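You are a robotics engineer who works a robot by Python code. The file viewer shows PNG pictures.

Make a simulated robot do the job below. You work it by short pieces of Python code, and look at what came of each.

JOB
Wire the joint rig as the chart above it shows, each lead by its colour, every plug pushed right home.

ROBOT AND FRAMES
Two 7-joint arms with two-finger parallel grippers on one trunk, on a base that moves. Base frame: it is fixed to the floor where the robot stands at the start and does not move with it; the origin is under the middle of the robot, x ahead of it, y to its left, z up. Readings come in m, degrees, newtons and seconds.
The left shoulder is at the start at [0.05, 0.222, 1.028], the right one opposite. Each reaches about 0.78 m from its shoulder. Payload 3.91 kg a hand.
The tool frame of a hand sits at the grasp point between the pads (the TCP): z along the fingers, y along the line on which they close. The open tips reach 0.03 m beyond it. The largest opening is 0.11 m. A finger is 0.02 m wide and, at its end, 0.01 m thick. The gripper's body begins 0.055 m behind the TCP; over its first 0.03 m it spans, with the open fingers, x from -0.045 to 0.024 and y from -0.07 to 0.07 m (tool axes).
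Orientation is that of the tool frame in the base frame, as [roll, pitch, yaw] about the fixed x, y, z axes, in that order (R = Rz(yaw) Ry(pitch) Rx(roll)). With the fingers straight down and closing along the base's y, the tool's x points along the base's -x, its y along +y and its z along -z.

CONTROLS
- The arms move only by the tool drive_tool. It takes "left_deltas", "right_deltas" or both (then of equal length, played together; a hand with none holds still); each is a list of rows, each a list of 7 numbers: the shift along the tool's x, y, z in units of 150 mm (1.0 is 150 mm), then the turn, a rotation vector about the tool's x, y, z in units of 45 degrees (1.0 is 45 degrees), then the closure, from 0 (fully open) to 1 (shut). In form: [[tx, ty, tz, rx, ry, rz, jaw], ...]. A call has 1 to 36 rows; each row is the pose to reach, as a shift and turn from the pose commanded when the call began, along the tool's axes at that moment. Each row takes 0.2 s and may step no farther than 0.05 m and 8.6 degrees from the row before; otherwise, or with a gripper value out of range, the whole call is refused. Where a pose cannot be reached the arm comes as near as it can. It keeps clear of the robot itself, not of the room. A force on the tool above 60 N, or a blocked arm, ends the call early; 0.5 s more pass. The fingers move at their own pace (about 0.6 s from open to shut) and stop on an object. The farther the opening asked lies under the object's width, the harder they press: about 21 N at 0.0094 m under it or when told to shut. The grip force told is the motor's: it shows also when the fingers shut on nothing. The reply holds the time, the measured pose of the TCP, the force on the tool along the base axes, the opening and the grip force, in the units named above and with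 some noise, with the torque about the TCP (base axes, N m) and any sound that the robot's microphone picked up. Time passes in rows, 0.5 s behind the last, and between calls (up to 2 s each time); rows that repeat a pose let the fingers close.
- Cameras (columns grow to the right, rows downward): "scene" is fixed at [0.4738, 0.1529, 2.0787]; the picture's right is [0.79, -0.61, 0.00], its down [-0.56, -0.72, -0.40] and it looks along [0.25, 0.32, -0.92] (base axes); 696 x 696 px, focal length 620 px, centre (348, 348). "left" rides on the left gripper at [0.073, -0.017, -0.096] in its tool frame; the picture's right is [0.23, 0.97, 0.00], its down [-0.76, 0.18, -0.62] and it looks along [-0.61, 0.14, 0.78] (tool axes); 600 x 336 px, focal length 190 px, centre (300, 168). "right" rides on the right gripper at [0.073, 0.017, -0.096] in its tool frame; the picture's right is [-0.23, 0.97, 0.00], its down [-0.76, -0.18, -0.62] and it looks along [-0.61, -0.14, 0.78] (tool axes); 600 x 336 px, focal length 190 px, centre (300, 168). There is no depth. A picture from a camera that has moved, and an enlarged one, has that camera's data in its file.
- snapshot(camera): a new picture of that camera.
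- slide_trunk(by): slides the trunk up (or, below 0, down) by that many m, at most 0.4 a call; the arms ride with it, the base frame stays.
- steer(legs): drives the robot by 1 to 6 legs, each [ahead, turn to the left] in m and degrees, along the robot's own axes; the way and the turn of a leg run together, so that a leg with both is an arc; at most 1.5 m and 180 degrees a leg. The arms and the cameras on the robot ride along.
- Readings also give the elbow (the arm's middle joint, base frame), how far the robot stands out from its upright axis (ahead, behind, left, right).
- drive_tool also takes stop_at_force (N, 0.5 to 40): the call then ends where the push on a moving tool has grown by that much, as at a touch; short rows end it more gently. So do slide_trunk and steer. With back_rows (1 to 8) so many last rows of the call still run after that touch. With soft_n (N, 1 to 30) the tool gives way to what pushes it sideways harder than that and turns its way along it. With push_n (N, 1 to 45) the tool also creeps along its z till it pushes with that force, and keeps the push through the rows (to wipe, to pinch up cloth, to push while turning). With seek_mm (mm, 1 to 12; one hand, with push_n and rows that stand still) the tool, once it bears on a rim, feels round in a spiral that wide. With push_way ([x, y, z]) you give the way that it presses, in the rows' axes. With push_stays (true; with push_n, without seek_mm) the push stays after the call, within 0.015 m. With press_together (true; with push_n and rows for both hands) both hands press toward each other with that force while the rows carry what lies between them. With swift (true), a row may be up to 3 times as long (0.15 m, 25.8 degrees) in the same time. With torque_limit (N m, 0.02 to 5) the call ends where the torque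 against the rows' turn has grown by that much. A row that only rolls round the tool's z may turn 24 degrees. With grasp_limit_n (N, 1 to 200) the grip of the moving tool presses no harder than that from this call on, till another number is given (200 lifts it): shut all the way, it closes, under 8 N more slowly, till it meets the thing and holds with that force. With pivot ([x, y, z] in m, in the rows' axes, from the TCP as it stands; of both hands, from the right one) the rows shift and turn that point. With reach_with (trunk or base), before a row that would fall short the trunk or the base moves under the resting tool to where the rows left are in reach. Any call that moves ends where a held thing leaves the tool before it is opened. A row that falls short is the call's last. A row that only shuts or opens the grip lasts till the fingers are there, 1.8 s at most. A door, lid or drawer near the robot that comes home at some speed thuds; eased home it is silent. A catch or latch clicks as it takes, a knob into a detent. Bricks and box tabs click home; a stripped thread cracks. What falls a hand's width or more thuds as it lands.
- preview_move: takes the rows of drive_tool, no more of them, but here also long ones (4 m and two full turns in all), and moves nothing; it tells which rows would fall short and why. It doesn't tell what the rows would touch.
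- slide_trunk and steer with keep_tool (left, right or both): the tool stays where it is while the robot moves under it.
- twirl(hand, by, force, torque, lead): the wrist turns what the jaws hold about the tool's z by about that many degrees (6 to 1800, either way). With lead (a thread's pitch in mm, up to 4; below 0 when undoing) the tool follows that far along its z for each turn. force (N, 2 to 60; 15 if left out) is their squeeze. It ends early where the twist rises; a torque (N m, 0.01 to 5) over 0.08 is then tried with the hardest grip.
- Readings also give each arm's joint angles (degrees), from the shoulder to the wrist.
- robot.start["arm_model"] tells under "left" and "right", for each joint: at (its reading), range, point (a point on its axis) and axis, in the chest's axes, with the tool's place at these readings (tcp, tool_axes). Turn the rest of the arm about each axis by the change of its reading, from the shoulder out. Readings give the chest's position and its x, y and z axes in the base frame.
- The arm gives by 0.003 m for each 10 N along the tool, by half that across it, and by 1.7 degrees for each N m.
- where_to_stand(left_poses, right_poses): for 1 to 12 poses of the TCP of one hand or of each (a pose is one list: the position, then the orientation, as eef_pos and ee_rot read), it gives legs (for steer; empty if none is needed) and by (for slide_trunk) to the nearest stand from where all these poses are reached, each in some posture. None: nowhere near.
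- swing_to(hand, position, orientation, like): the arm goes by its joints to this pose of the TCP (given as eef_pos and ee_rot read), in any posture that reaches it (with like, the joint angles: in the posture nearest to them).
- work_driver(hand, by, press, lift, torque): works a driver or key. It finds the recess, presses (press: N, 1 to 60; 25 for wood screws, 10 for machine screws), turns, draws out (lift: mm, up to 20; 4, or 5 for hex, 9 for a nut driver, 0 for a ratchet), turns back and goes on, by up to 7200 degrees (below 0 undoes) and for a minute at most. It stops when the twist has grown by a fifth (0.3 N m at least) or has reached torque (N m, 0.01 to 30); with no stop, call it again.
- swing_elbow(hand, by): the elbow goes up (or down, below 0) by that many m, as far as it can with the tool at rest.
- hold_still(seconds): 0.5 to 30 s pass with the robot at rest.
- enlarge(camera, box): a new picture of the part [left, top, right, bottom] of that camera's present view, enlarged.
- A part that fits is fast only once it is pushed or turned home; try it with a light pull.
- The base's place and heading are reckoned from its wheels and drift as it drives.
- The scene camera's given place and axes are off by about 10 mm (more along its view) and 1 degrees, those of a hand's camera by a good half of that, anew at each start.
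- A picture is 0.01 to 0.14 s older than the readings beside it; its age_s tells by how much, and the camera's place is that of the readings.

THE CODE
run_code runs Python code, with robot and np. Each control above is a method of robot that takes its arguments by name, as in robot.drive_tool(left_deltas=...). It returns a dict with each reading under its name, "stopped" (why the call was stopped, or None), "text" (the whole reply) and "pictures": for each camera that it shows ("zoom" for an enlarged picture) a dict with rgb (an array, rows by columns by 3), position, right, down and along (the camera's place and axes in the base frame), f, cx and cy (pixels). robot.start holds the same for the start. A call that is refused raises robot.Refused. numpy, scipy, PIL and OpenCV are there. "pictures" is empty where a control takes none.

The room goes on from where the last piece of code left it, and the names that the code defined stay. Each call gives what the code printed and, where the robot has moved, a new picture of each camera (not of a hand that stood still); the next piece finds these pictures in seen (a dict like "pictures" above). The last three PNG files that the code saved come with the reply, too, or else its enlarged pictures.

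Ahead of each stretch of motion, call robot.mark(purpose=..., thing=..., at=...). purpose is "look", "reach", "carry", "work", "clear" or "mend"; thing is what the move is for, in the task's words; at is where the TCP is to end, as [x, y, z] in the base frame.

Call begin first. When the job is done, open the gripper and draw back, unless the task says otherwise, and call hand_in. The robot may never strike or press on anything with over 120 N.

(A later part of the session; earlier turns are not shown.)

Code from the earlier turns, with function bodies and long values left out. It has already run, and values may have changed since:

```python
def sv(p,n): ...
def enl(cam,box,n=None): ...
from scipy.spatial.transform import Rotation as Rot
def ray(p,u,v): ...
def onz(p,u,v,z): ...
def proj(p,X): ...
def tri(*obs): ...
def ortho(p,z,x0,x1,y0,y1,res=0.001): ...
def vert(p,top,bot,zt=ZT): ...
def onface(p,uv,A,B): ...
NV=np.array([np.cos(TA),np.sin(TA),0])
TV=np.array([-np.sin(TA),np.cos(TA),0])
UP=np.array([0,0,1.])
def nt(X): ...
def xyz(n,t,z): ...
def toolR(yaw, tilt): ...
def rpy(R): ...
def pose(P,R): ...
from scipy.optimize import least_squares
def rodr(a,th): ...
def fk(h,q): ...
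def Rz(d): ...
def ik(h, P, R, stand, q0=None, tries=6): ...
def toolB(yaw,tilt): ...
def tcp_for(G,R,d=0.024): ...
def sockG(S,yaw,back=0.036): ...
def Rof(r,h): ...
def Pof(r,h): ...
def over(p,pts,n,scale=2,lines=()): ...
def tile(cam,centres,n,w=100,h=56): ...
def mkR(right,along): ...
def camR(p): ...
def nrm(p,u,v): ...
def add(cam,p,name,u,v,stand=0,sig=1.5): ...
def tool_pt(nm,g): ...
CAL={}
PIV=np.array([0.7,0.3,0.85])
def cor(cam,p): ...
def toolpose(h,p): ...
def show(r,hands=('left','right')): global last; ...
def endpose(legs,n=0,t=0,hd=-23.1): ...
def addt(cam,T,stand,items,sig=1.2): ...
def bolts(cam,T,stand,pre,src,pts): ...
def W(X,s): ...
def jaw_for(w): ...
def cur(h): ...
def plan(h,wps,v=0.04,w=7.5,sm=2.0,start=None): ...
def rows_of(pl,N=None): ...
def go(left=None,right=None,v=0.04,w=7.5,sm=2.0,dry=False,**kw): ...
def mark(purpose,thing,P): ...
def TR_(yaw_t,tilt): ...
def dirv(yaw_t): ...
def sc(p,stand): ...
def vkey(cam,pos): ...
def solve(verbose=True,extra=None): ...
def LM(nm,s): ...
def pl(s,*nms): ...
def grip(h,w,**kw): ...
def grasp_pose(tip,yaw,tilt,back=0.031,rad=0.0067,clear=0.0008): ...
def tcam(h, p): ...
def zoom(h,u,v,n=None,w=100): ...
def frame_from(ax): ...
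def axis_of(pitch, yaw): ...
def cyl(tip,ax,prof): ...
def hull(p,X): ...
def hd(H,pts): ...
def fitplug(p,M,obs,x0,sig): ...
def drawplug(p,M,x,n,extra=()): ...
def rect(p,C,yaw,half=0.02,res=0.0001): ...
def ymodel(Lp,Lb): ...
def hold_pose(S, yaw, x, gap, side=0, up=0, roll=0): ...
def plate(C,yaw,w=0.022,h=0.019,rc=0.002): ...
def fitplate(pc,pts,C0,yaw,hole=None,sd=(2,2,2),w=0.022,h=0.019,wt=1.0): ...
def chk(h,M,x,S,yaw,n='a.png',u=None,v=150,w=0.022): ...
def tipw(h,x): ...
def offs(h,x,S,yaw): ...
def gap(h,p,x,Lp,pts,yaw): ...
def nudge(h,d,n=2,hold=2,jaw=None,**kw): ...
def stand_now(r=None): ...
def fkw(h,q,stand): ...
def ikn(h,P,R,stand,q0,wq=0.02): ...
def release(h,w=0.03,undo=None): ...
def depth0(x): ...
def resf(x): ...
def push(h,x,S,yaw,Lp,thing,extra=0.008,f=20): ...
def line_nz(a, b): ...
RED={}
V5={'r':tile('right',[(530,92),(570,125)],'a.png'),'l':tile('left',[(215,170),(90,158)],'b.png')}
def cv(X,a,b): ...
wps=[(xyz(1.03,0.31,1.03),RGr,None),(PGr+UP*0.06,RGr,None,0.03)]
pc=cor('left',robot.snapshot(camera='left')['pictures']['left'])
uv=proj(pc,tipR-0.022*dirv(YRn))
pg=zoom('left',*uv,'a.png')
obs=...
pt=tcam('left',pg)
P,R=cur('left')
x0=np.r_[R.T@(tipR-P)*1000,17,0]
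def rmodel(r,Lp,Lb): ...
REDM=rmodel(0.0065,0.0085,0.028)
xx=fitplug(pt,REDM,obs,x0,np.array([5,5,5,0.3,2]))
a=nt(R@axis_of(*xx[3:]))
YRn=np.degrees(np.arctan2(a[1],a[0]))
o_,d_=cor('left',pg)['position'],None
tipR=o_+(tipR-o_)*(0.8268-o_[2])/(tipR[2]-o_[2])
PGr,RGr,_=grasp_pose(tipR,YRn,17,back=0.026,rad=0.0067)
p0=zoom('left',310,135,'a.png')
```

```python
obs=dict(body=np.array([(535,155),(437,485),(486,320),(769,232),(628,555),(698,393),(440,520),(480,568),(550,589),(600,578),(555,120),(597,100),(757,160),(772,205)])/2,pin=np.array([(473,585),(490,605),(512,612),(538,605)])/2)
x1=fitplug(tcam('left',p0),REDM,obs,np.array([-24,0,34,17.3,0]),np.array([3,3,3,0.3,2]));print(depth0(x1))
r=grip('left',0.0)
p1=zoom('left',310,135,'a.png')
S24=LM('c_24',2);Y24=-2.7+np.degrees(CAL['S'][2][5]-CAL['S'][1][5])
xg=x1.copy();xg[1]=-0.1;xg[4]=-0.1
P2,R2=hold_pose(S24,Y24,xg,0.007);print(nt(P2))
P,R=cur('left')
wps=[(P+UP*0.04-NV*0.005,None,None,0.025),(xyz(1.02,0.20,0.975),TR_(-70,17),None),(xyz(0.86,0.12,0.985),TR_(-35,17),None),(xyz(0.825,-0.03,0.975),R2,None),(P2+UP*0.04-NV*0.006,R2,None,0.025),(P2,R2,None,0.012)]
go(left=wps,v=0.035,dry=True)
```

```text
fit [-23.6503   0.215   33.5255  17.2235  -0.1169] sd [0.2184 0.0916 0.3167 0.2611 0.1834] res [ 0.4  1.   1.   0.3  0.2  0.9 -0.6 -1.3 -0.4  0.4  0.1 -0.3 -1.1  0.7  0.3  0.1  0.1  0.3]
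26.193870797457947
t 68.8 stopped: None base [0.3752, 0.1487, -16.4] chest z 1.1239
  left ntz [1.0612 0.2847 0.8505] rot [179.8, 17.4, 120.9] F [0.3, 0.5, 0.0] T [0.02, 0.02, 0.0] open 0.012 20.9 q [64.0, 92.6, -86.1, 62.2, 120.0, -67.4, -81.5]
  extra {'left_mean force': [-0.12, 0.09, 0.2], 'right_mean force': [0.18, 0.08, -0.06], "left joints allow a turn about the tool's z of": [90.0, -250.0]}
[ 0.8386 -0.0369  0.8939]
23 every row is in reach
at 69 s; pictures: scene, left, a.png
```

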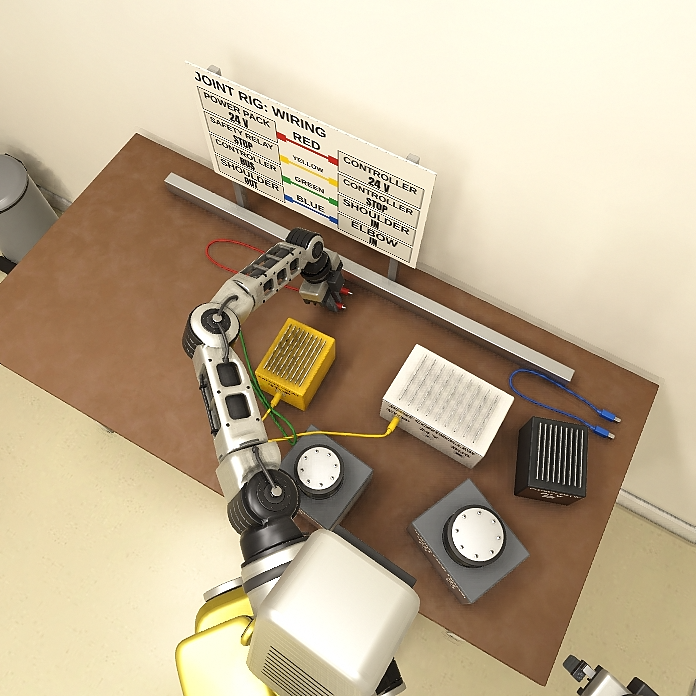

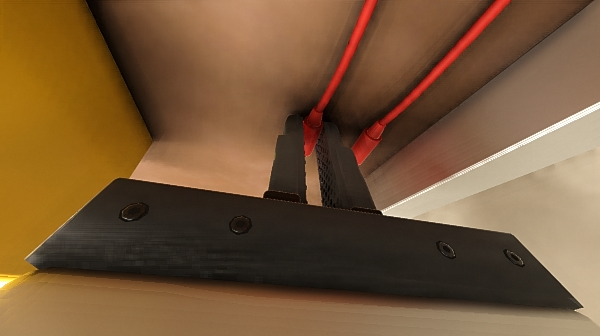

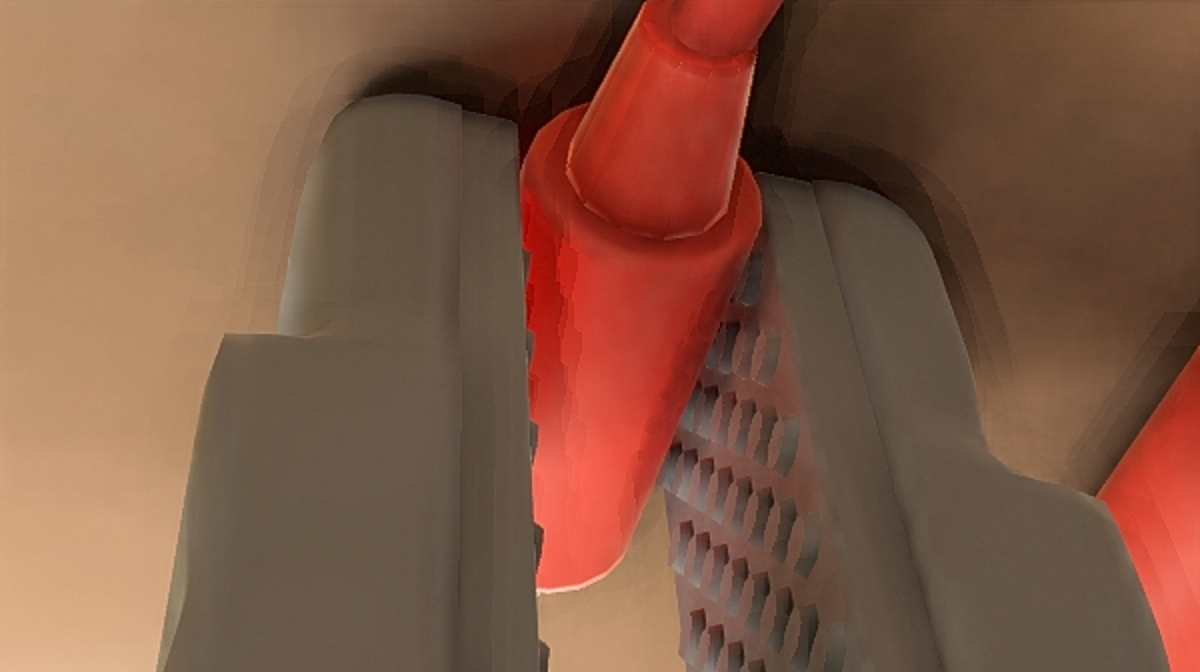

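```python
obs=dict(body=np.array([(524,165),(540,130),(585,105),(748,162),(762,205),(752,252),(698,370),(622,558),(600,580),(555,592)])/2)
xg=fitplug(tcam('left',p1),REDM,obs,xg,np.array([1,.4,0.6,0.4,.5]))
mark('carry','red plug to the controller 24 V socket',P2)
r=go(left=wps,v=0.035);print(r['left_elbow'])
p3=chk('left',REDM,xg,S24,Y24)
pb_=zoom('left',*proj(cor('left',robot.snapshot(camera='left')['pictures']['left']),LM('c_bus',2)),'b.png')
```

```text
fit [-24.0043  -0.1425  33.4868  16.973   -0.0033] sd [0.2255 0.1829 0.3644 0.3678 0.2788] res [ 0.6  0.5  0.2 -1.5  0.7  0.3  2.1 -0.2 -0.8 -0.3]
t 73.7 stopped: None base [0.3752, 0.1487, -16.4] chest z 1.125
  left ntz [ 0.8382 -0.0353  0.8936] rot [-179.8, 17.2, -159.4] F [0.0, -1.4, 0.1] T [0.03, -0.03, -0.03] open 0.012 20.5 q [59.2, 63.9, -68.2, 135.0, 59.4, -98.7, 103.0]
  extra {"left joints allow a turn about the tool's z of": [280.0, -70.0]}
   err left [-0.0542 -0.0464 -0.1311] [-0.2119 -0.1371 -0.022 ]
[0.687, 0.5571, 1.0562]
at 74 s; pictures: scene, left, a.png, b.png
```

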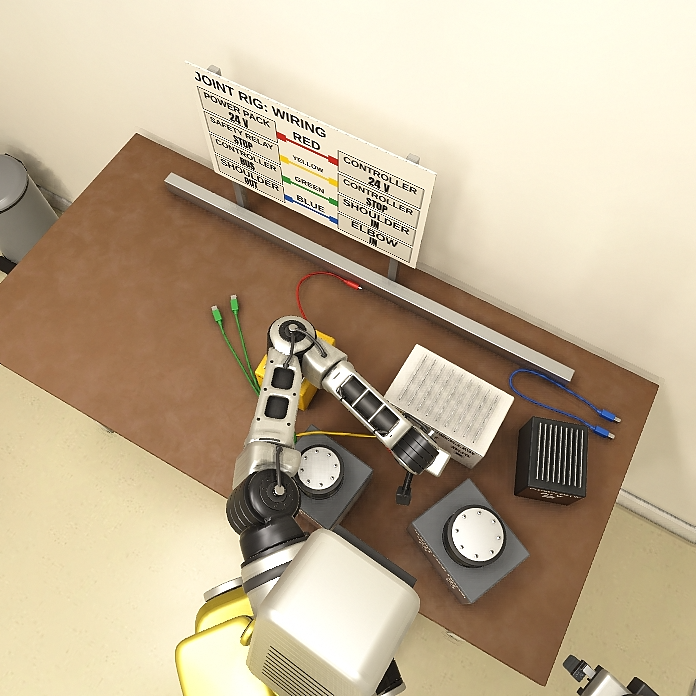

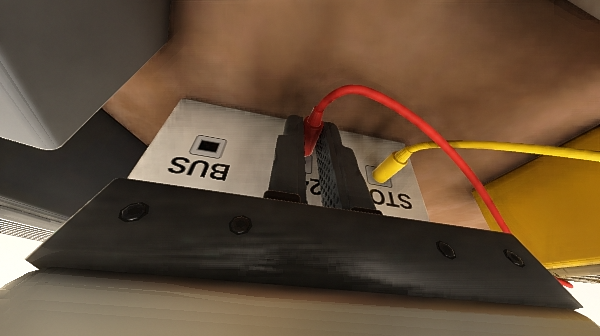

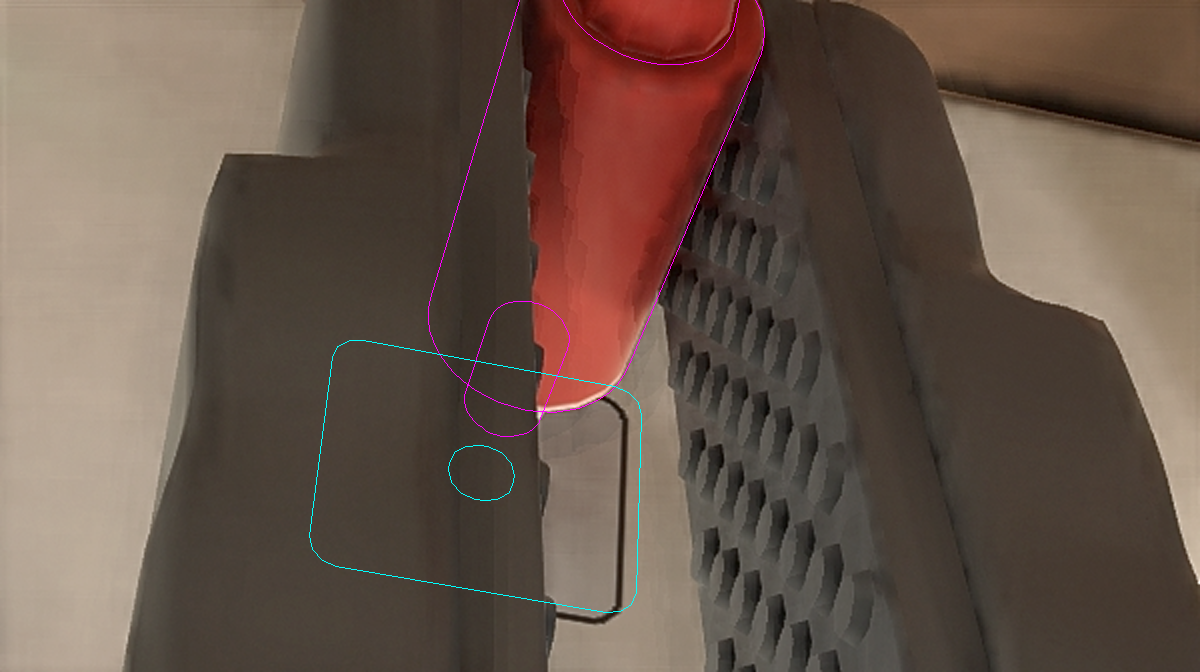

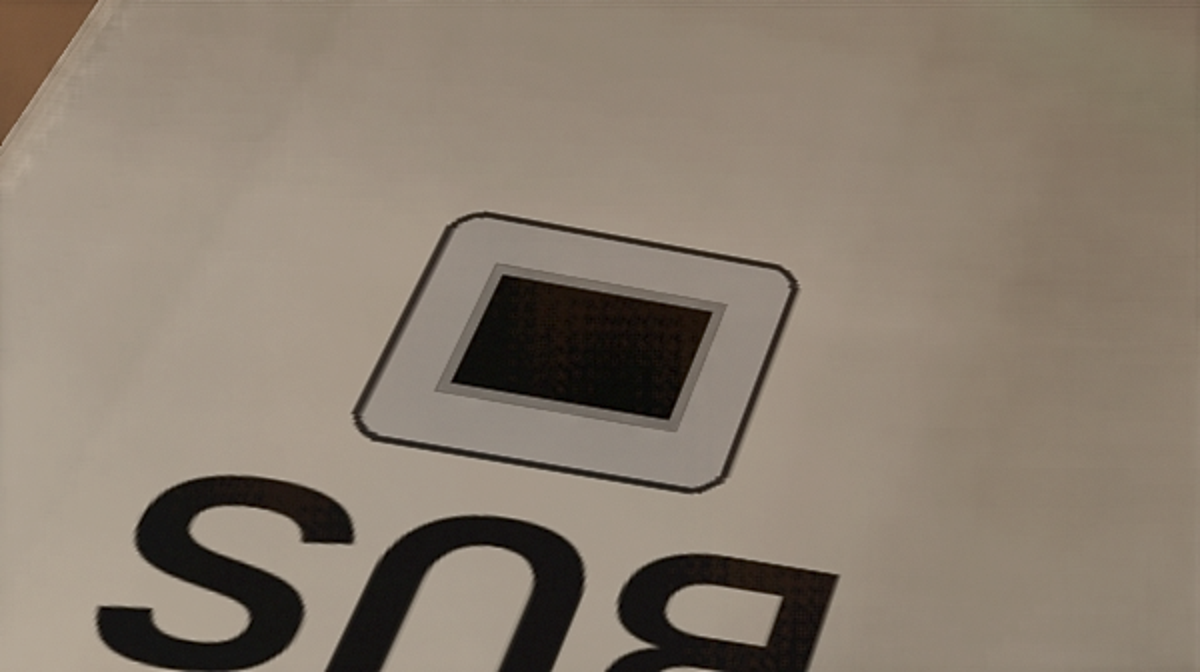

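```python
pc3=cor('left',p3);pbc=cor('left',pb_)
def resf(x):
    yaw=Y24+x[3];C=S24+xyz(*x[:3])/1000;ty=dirv(yaw+90)
    return np.r_[x/[3,3,3,0.5],hd(hull(pc3,plate(C,yaw)),np.array([(628,425),(623,603),(560,617),(598,624),(606,396)])/2),
      1.5*(proj(pbc,C-ty*0.07)-np.array([584.5,346])/2),
      hd(hull(pbc,plate(C-ty*0.07,yaw)),np.array([(495,212),(770,262),(797,297),(730,475),(685,492),(385,441),(354,408),(442,232)])/2)]
o=least_squares(resf,np.zeros(4),jac=lambda x:np.stack([(resf(x+e*0.05)-resf(x-e*0.05))/0.1 for e in np.eye(4)],1));print(o.x,np.round(o.fun,1))
S=S24+xyz(*o.x[:3])/1000;Y2=Y24+o.x[3]
add('left',pb_,'c_bus',584.5/2,173,2,1.5)
C=S-dirv(Y2+90)*0.07;cs=[onface(pbc,(u/2,v/2),C,C+dirv(Y2+90))[0] for u,v in [(503,275),(712,312),(669,419),(451,382)]];print('hole',np.linalg.norm(cs[0]-cs[1]),np.linalg.norm(cs[1]-cs[2]))
r=push('left',xg,S,Y2,0.0085,'red plug into the controller 24 V socket',extra=0.0075)
p4=chk('left',REDM,xg,S,Y2,v=140)
```

```text
[-0.0025 -0.7913  1.0343 -0.0408] [-0.  -0.3  0.3 -0.1  0.7  0.2  0.4 -0.5 -0.6  0.3  0.8  0.2 -0.1 -0.9 -1.3 -0.3 -0.3 -0.4 -0.5]
hole 0.012901775064515163 0.008912235154691176
tip-socket (along,side,up) mm [-6.8503  0.5988 -0.9234] axis yaw,pitch 0.11353100411094424 0.2907817918227614
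t 76.3 stopped: None base [0.3751, 0.1487, -16.4] chest z 1.1258
  left ntz [ 0.854  -0.0382  0.8963] rot [-179.8, 16.3, -159.8] F [-15.0, -4.9, 1.2] T [-0.1, 0.27, 0.08] open 0.012 21.0 q [59.7, 64.5, -67.3, 131.5, 61.2, -97.3, 99.0]
  extra {"left joints allow a turn about the tool's z of": [270.0, -80.0], 'heard': 'snap'}
   err left [-8.4139  1.7838  0.5589] [-0.1887  0.9793 -0.3317]
F [-15.7198   1.3779   1.2   ]
tip-socket (along,side,up) mm [ 7.0806  1.2813 -0.0022] axis yaw,pitch -0.21759479527449258 -0.692771879170703
at 76 s; pictures: scene, left, a.png
```

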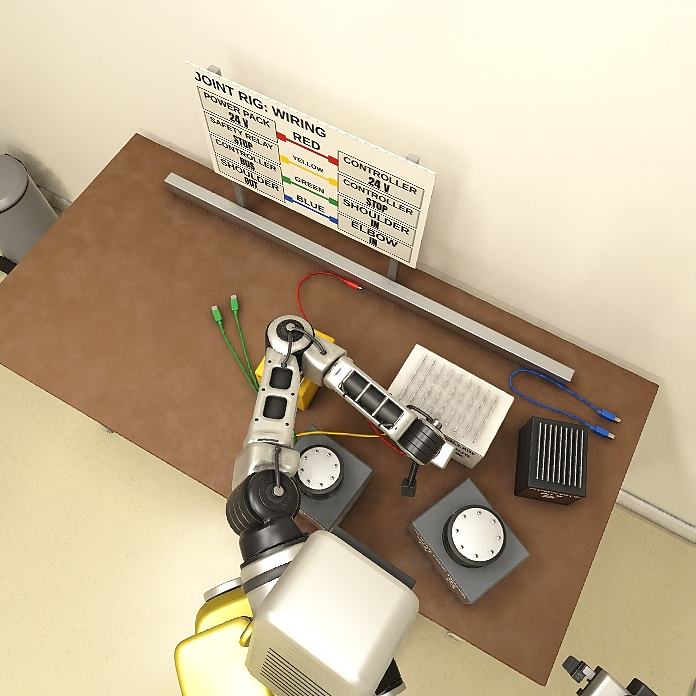

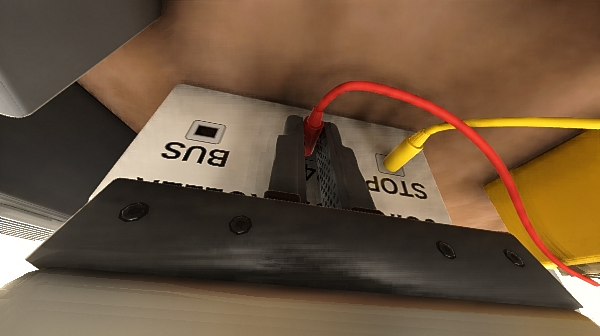

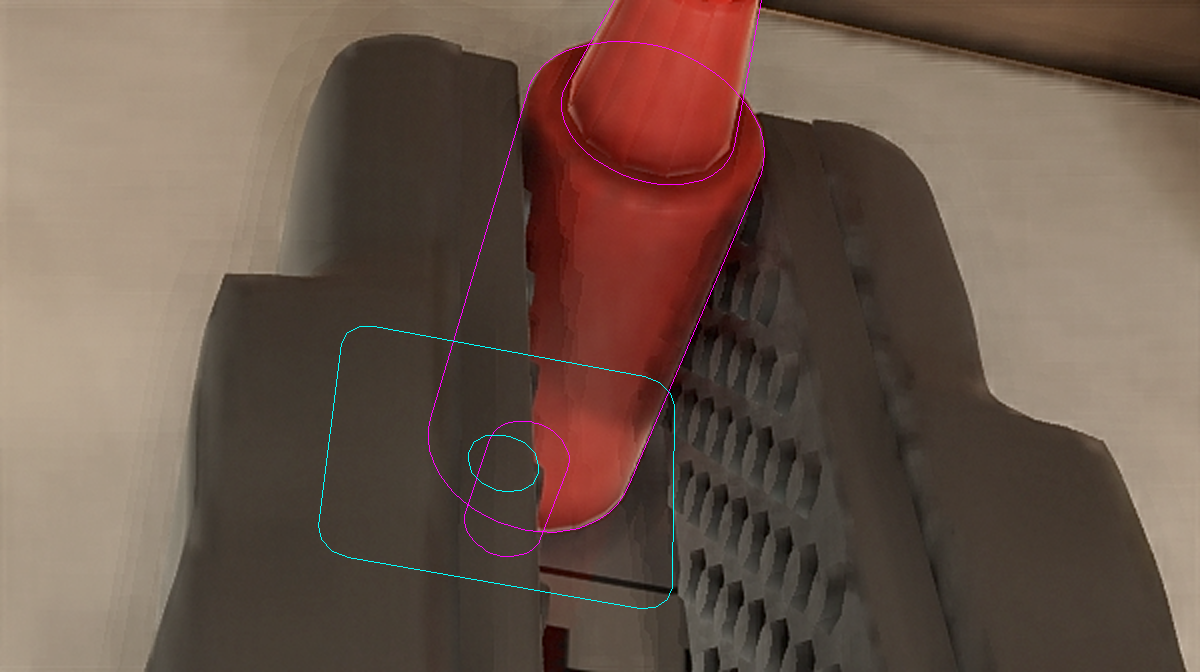

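```python
gap('left',p4,xg,0.0085,[(545,571),(600,581),(670,594)],Y2)
r=nudge('left',-dirv(Y2)*0.0098,n=3,hold=2);print(nt(r['left_mean force']))
p5=zoom('left',310,140,'a.png')
Sz=enl('scene',[280,240,400,360],'b.png')
```

```text
plate shift [-0.6144  0.0238  0.0022] sd [0.1731 0.1958 0.0998] res [ 0.3  0.1 -0.4]
t 77.4 stopped: None base [0.3753, 0.1487, -16.4] chest z 1.1229
  left ntz [ 0.8534 -0.0382  0.8958] rot [-179.6, 17.5, -159.3] F [2.8, 0.3, 1.4] T [0.04, -0.05, -0.03] open 0.012 21.6 q [62.2, 64.9, -69.9, 132.7, 60.6, -96.9, 100.8]
  extra {'left_mean force': [2.45, 0.22, 1.21], 'right_mean force': [0.03, -0.08, -0.22], "left joints allow a turn about the tool's z of": [280.0, -70.0]}
[ 2.3399 -0.7589  1.21  ]
at 77 s; pictures: scene, a.png, b.png
```

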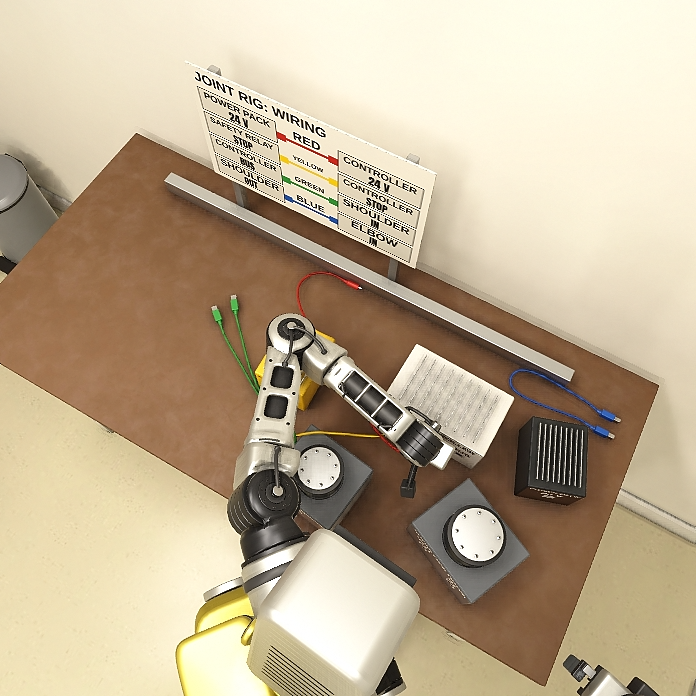

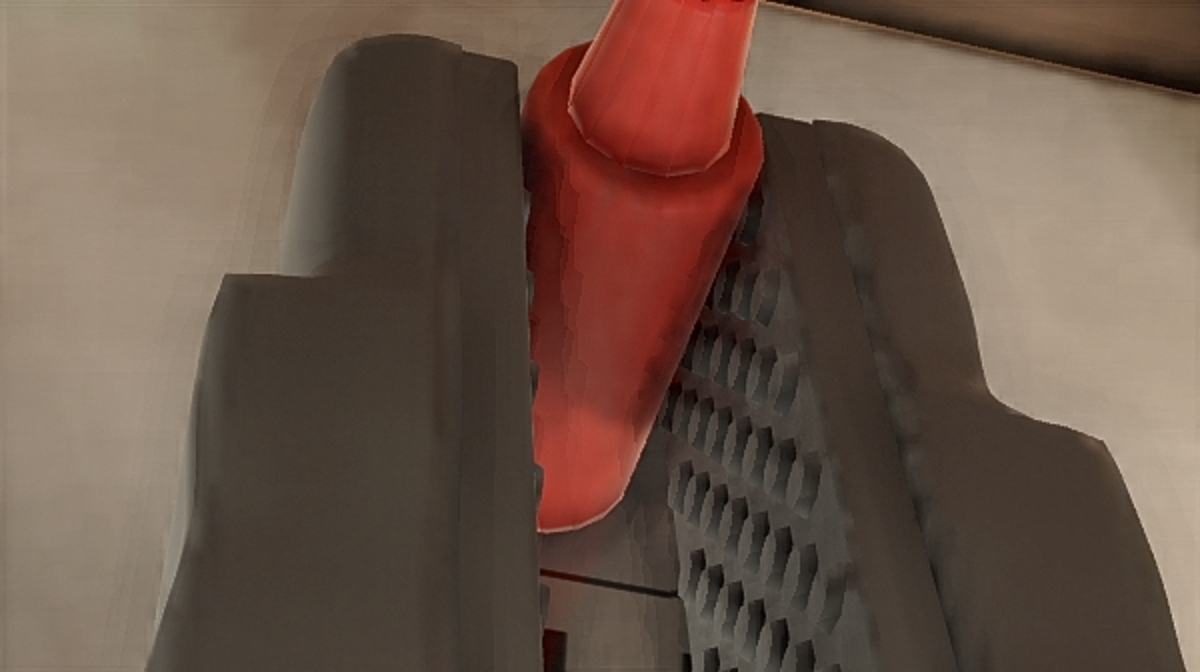

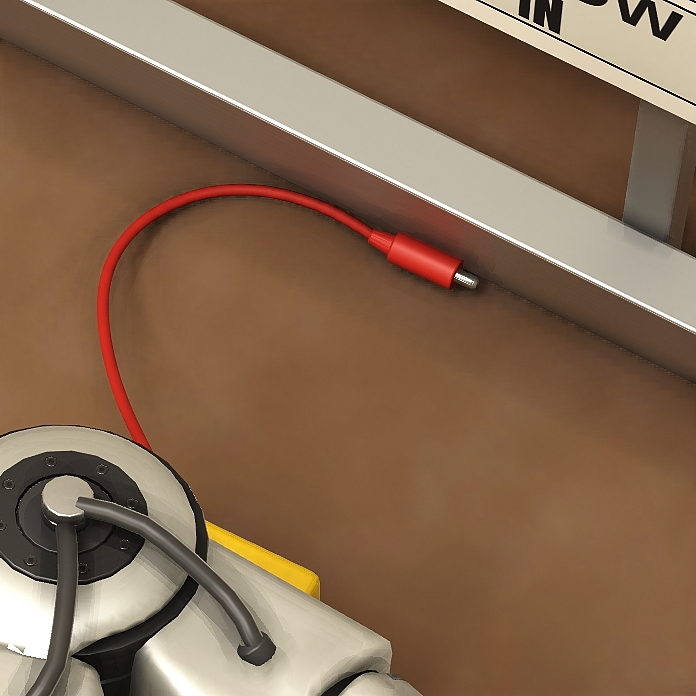

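```python
ps=sc(Sz,2)
print('tip',nt(onz(ps,476,283,0.827)),'rear',nt(onz(ps,392,245,0.827)))
for uv in [(340,217),(290,195),(230,189),(180,200),(140,223),(112,262),(103,310),(112,370),(140,440)]: print(uv,nt(onz(ps,*uv,0.825)),nt(onz(ps,*uv,0.86)))
Pup=xyz(1.0,0.36,1.03)
mark('clear','red plug in the controller',Pup)
r=release('left',0.03,dirv(Y2)*0.001)
pr1=zoom('left',310,140,'a.png')
P,R=cur('left')
wps=[(P+UP*0.13,R,None,0.03),(xyz(0.90,0.15,1.05),TR_(0,15),None),(Pup,TR_(0,12),None)]
r=go(left=wps)
Sz=enl('scene',[270,250,470,450],'b.png');
```

```text
tip [1.1292 0.2445 0.827 ] rear [1.1279 0.2816 0.827 ]
(340, 217) [1.1298 0.3063 0.825 ] [1.1122 0.2965 0.86  ]
(290, 195) [1.1288 0.3286 0.825 ] [1.1112 0.3182 0.86  ]
(230, 189) [1.1194 0.3507 0.825 ] [1.1021 0.3398 0.86  ]
(180, 200) [1.1052 0.3656 0.825 ] [1.0883 0.3542 0.86  ]
(140, 223) [1.0884 0.3741 0.825 ] [1.0719 0.3624 0.86  ]
(112, 262) [1.0677 0.3747 0.825 ] [1.0519 0.3631 0.86  ]
(103, 310) [1.0475 0.3668 0.825 ] [1.0322 0.3554 0.86  ]
(112, 370) [1.0265 0.3502 0.825 ] [1.0118 0.3393 0.86  ]
(140, 440) [1.0056 0.3253 0.825 ] [0.9915 0.315  0.86  ]
t 82.1 stopped: None base [0.3752, 0.1487, -16.4] chest z 1.1222
  left ntz [0.9984 0.3601 1.0279] rot [-179.8, 11.7, -157.1] F [-0.5, 0.1, -0.4] T [-0.02, 0.01, -0.02] open 0.0298 0.1 q [76.3, 114.8, -66.3, 87.5, 92.8, -89.8, 13.4]
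  extra {"left joints allow a turn about the tool's z of": [180.0, -150.0]}
   err left [-1.1946 -0.2199 -2.6135] [-0.2771  0.1002 -0.3657]
at 82 s; pictures: scene, left, a.png, b.png
```

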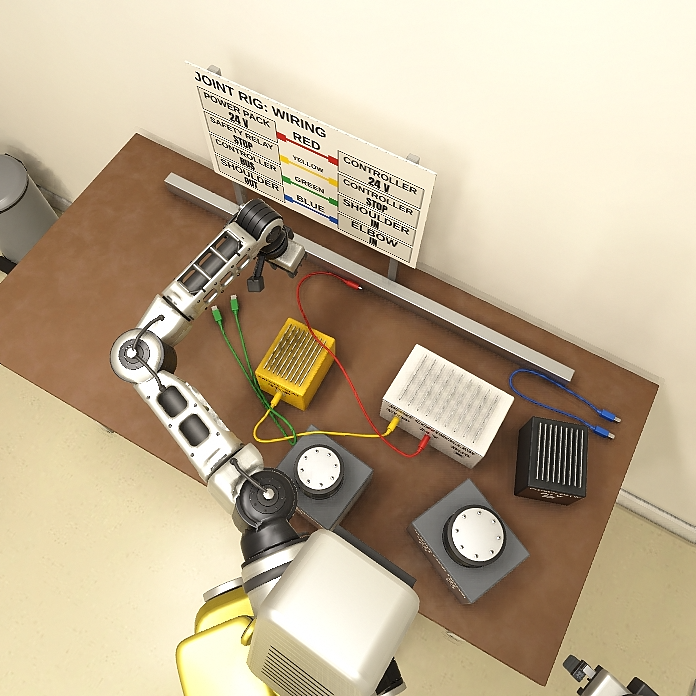

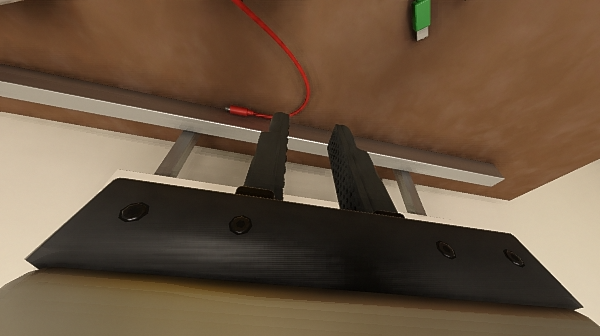

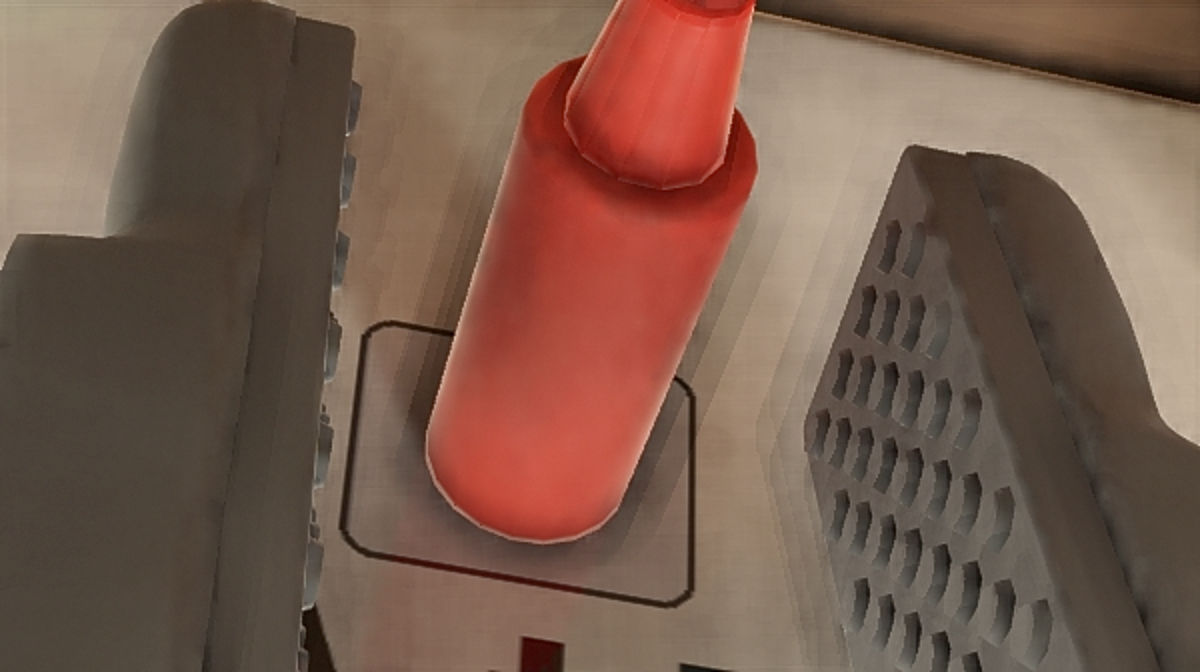

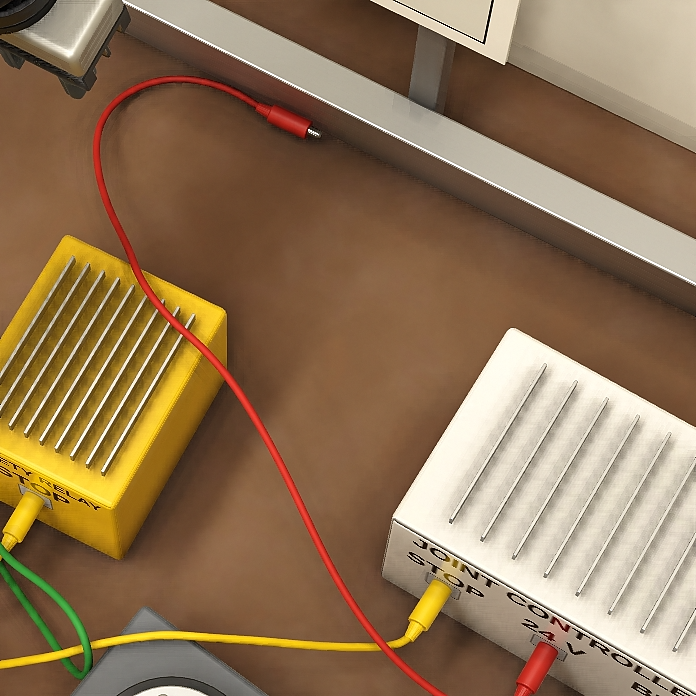

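```python
from scipy.spatial import cKDTree
from scipy.ndimage import distance_transform_edt,maximum_filter
def cmask(im,c):
    im=im.astype(float);r_,g,b=im[...,0],im[...,1],im[...,2]
    if c=='red': return (r_>2.3*g)&(r_>2.3*b)&(r_>70)
    if c=='green': return (g>1.25*r_)&(g>1.25*b)&(g>40)
    if c=='blue': return (b>1.35*r_)&(b>1.15*g)&(b>50)
def ridge(p,c):
    D=distance_transform_edt(cmask(p['rgb'],c));from scipy.ndimage import gaussian_filter
    D=gaussian_filter(D,1.0);m=(D>0.8)&(D>=0.9*maximum_filter(D,5));v,u=np.nonzero(m);return np.stack([u+.5,v+.5],1)
def along_ray(pa,uv,pb,c,z0=0.815,z1=1.0):
    T=cKDTree(ridge(pb,c));zs=np.arange(z0,z1,0.0005);X=np.array([onz(pa,*uv,z) for z in zs]);d,_=T.query(proj(pb,X));i=np.argmin(d);return X[i],d[i]
Lz=enl('left',[200,0,420,124],'a.png');pl2=cor('left',Lz);ps=sc(enl('scene',[280,240,400,360],'b.png'),2)
for uv in [(180,200),(140,223),(112,262),(103,310),(112,370),(140,440)]:
    X,d=along_ray(ps,uv,pl2,'red');print(uv,nt(X),round(d,1))
```

```text
(180, 200) [1.0927 0.3571 0.851 ] 0.1
(140, 223) [1.0816 0.3693 0.8395] 0.1
(112, 262) [1.0616 0.3702 0.8385] 0.0
(103, 310) [1.0386 0.3601 0.8455] 0.2
(112, 370) [1.0094 0.3375 0.8655] 0.1
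(140, 440) [0.9778 0.305  0.894 ] 0.1
at 82 s; pictures: a.png, b.png
```

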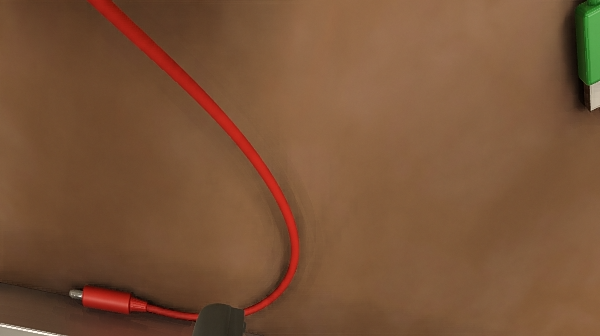

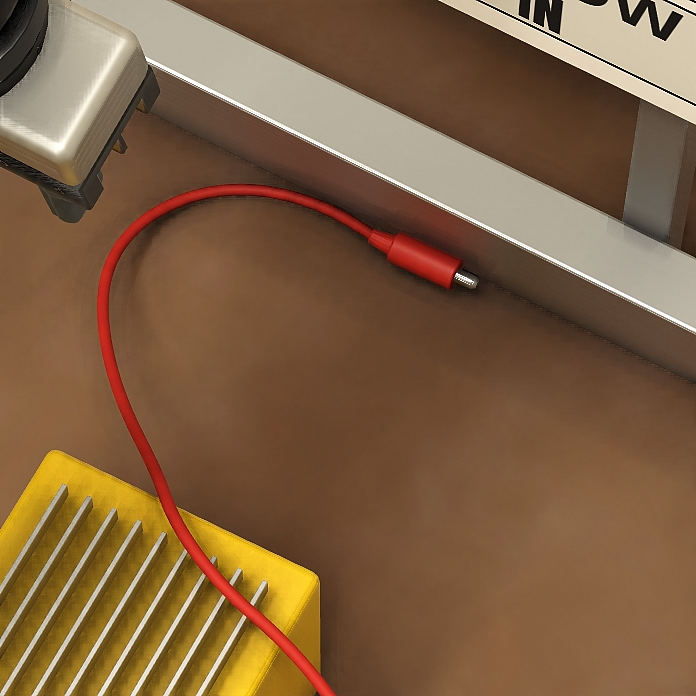

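```python
Rc=TR_(-14,10);Pc=xyz(1.079,0.371,0.829)-Rc[:,2]*0.0235
mark('mend','red lead, pinch the cable to draw its plug off the rail',Pc)
r=go(left=[(Pc+UP*0.05,Rc,None),(Pc,Rc,None,0.018)])
zoom('left',310,120,'a.png',w=200)
r=grip('left',0.002)
P,R=cur('left')
Pd=P+xyz(-0.068,0.018,0.002)
mark('mend','red lead, draw its plug off the rail',Pd)
r=go(left=[(Pd,TR_(-4,10),None)],v=0.015)
Sz=enl('scene',[280,240,400,360],'b.png')
```

```text
t 84.1 stopped: None base [0.3752, 0.1487, -16.4] chest z 1.1222
  left ntz [1.0753 0.374  0.8518] rot [-179.9, 10.0, -170.5] F [0.9, -0.8, 0.8] T [-0.03, -0.03, -0.01] open 0.0298 0.1 q [68.6, 95.3, -91.1, 58.5, 106.6, -62.4, -14.2]
  extra {"left joints allow a turn about the tool's z of": [150.0, -180.0]}
   err left [0.1748 1.5326 1.2366] [-0.1441 -0.0084  0.3505]
t 84.7 stopped: None base [0.3752, 0.1487, -16.4] chest z 1.1222
  left ntz [1.0753 0.3741 0.8519] rot [-179.9, 10.0, -170.5] F [0.4, -0.1, 0.0] T [0.0, -0.04, 0.0] open 0.0034 20.8 q [68.6, 95.3, -91.1, 58.5, 106.6, -62.4, -14.2]
  extra {'left_mean force': [0.03, -0.29, 0.09], 'right_mean force': [-0.07, 0.19, -0.03], "left joints allow a turn about the tool's z of": [150.0, -180.0]}
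t 86.5 stopped: None base [0.3752, 0.1487, -16.4] chest z 1.1241
  left ntz [1.0067 0.3919 0.8554] rot [179.9, 9.9, -160.8] F [0.2, -0.2, -0.2] T [-0.02, 0.02, 0.02] open 0.0034 21.2 q [71.3, 109.7, -97.0, 78.7, 101.3, -57.5, 2.0]
  extra {"left joints allow a turn about the tool's z of": [170.0, -170.0]}
   err left [-0.3674  0.4673 -1.2514] [-0.0619  0.1931  0.0444]
at 86 s; pictures: scene, left, a.png, b.png
```

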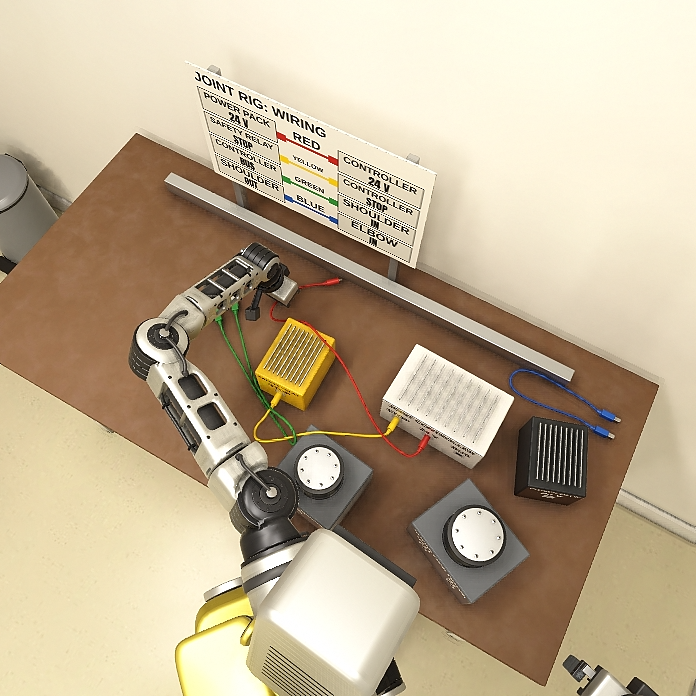

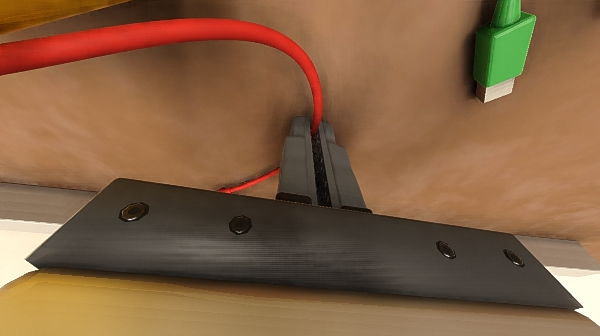

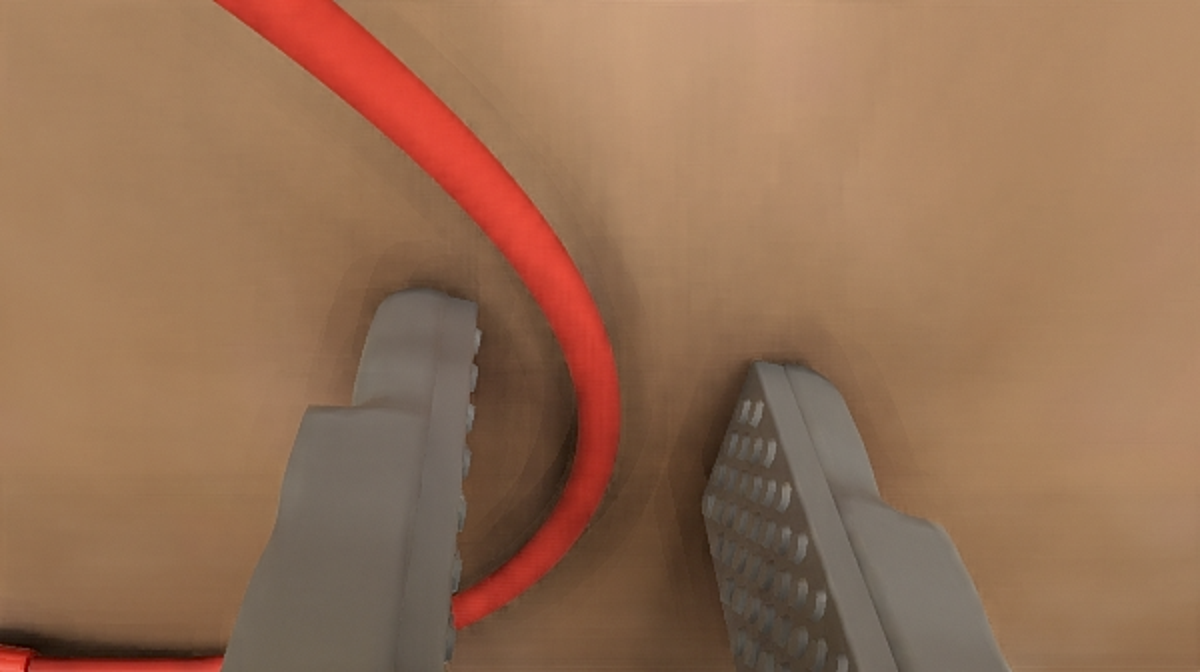

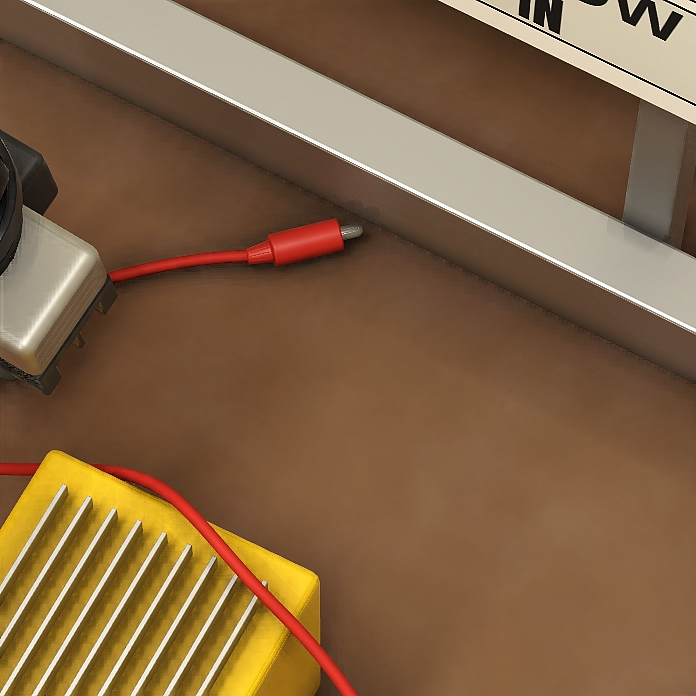

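```python
wps=[(xyz(0.985,0.405,0.89),TR_(12,8),None),(xyz(0.985,0.41,0.895),TR_(40,6),None),(xyz(1.005,0.405,0.89),TR_(66,6),None)]
mark('mend','red lead, lay its tail out straight',wps[-1][0])
go(left=wps,v=0.02,dry=True)
r=go(left=wps,v=0.02)
Sz=enl('scene',[220,210,400,390],'b.png')
```

```text
12 every row is in reach
t 89.3 stopped: None base [0.3752, 0.1487, -16.4] chest z 1.1242
  left ntz [1.0043 0.4028 0.8905] rot [180.0, 6.5, -91.0] F [0.5, 1.0, -0.2] T [-0.01, 0.0, -0.04] open 0.0034 21.0 q [62.2, 107.8, -83.6, 75.7, 97.2, -70.7, 73.6]
  extra {"left joints allow a turn about the tool's z of": [240.0, -100.0]}
   err left [-0.6466 -1.923   0.8701] [ 0.3264 -0.0136 -0.1186]
at 89 s; pictures: scene, left, b.png
```

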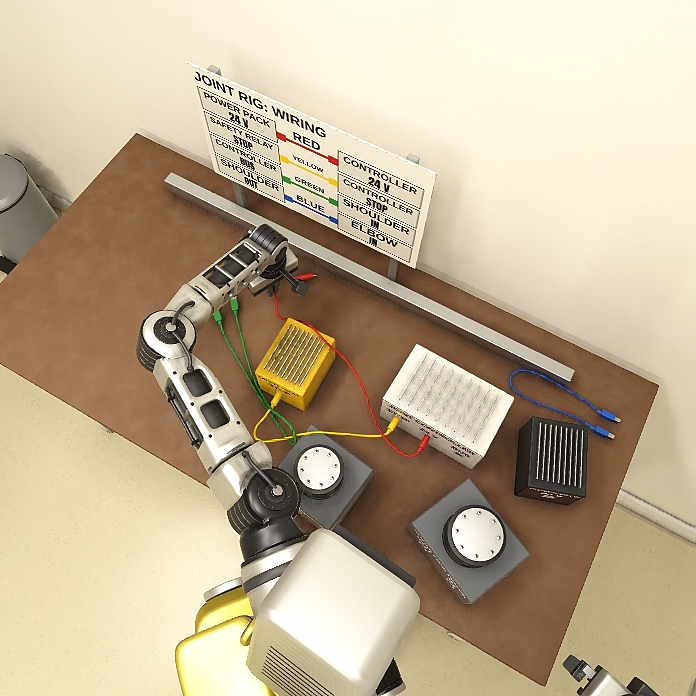

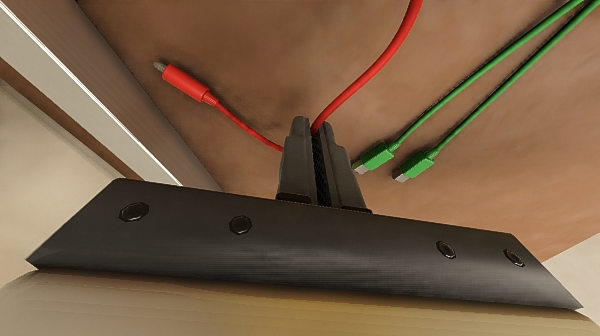

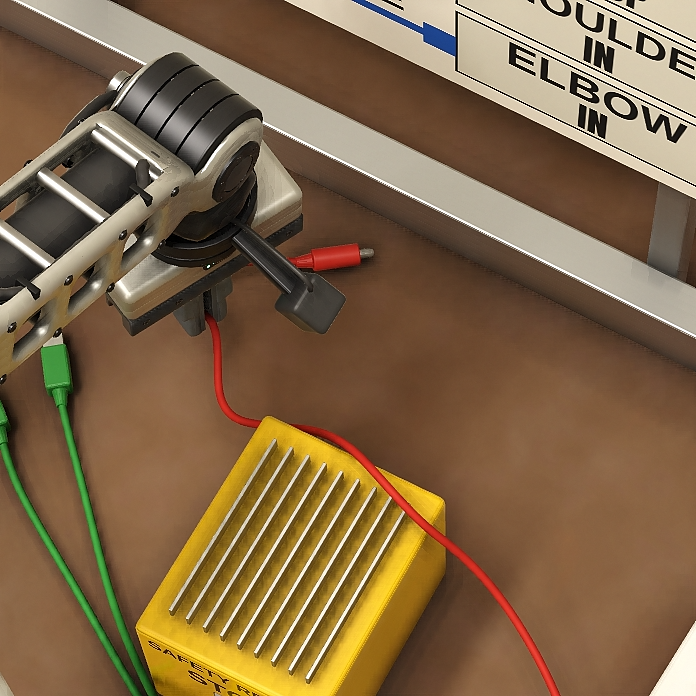

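```python
wps=[(xyz(0.995,0.42,0.865),TR_(5,8),None)]
mark('mend','red lead, lay the cable down',wps[-1][0])
r=go(left=wps,v=0.02)
r=release('left',0.03)
Sz=enl('scene',[250,230,370,350],'b.png')
```

```text
t 91.9 stopped: None base [0.3752, 0.1487, -16.4] chest z 1.1227
  left ntz [0.9944 0.4203 0.864 ] rot [-179.7, 8.1, -151.6] F [-0.8, 0.3, -0.7] T [-0.02, 0.0, 0.03] open 0.0034 21.7 q [68.2, 111.4, -94.6, 75.6, 104.2, -60.1, 5.8]
  extra {"left joints allow a turn about the tool's z of": [180.0, -170.0]}
   err left [ 0.8585  1.0461 -0.0897] [-0.2273 -0.0909  0.2085]
at 93 s; pictures: scene, left, b.png
```

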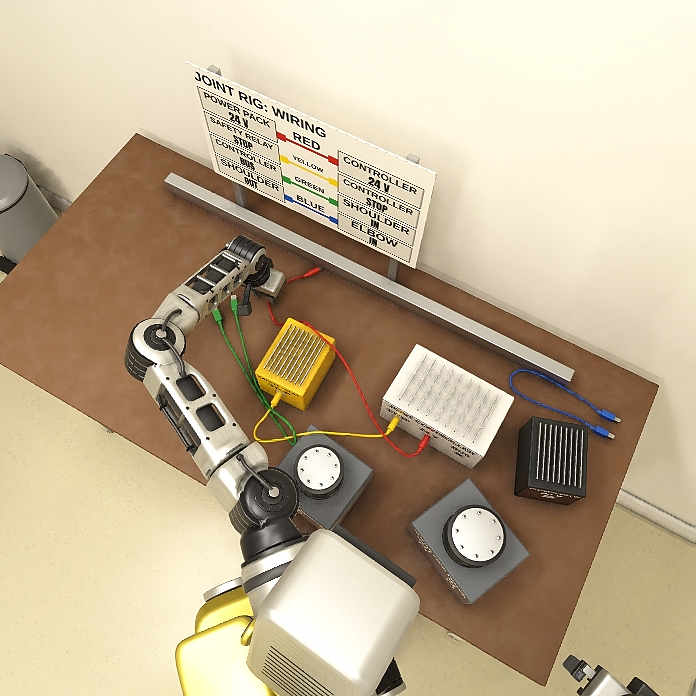

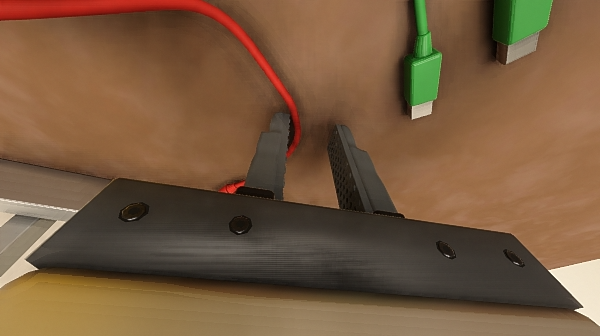

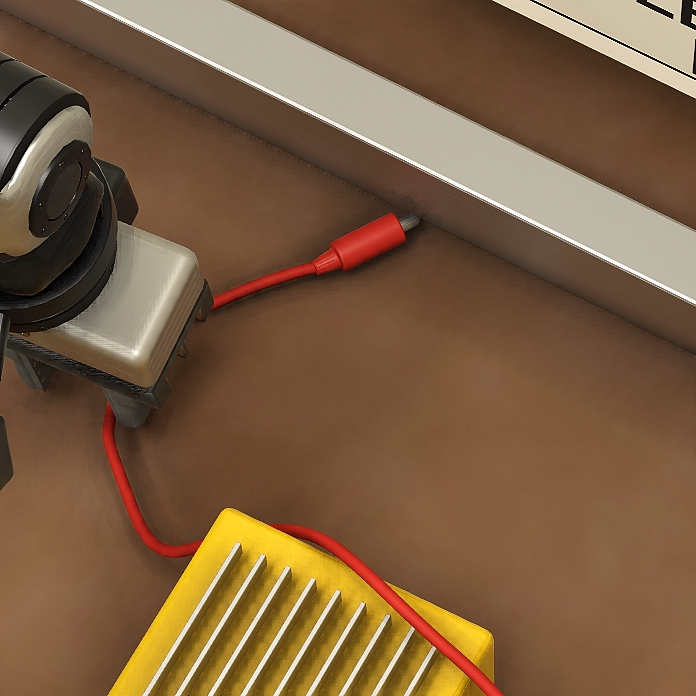

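```python
ps=sc(Sz,2);A=onz(ps,418,220,0.827);B=onz(ps,337,256,0.827);d=nt(A-B);YRn=np.degrees(np.arctan2(d[1],d[0]));print(nt(A),YRn,np.linalg.norm(d))
PGr,RGr,_=grasp_pose(A,YRn,21,back=0.027,rad=0.0067)
P,R=cur('left')
mark('reach','red lead, second plug',PGr)
wps=[(P+UP*0.04-TV*0.008,R,None,0.02),(PGr+UP*0.06-dirv(YRn)*0.02,RGr,jaw_for(0.022))]
r=go(left=wps,v=0.03)
Sz=enl('scene',[250,230,370,350],'b.png')
pc=cor('left',robot.snapshot(camera='left')['pictures']['left']);uv=proj(pc,A-0.022*dirv(YRn));print(uv)
pg=zoom('left',*uv,'a.png');print(proj(cor('left',pg),A)*2)
```

```text
[1.1319 0.3514 0.827 ] -33.25419130447086 0.036099565393795385
t 95.1 stopped: None base [0.3752, 0.1487, -16.4] chest z 1.1227
  left ntz [1.0842 0.3825 0.9126] rot [180.0, 21.0, 169.5] F [0.7, 0.9, 1.1] T [-0.01, 0.0, 0.01] open 0.0226 0.0 q [75.5, 101.0, -88.3, 58.4, 113.0, -64.4, -41.6]
  extra {"left joints allow a turn about the tool's z of": [130.0, -210.0]}
   err left [-0.1587 -0.7667  0.4439] [ 0.1656 -0.0524 -0.3389]
[306.9352 101.7063]
[543.3448 532.7157]
at 95 s; pictures: scene, left, b.png, a.png
```

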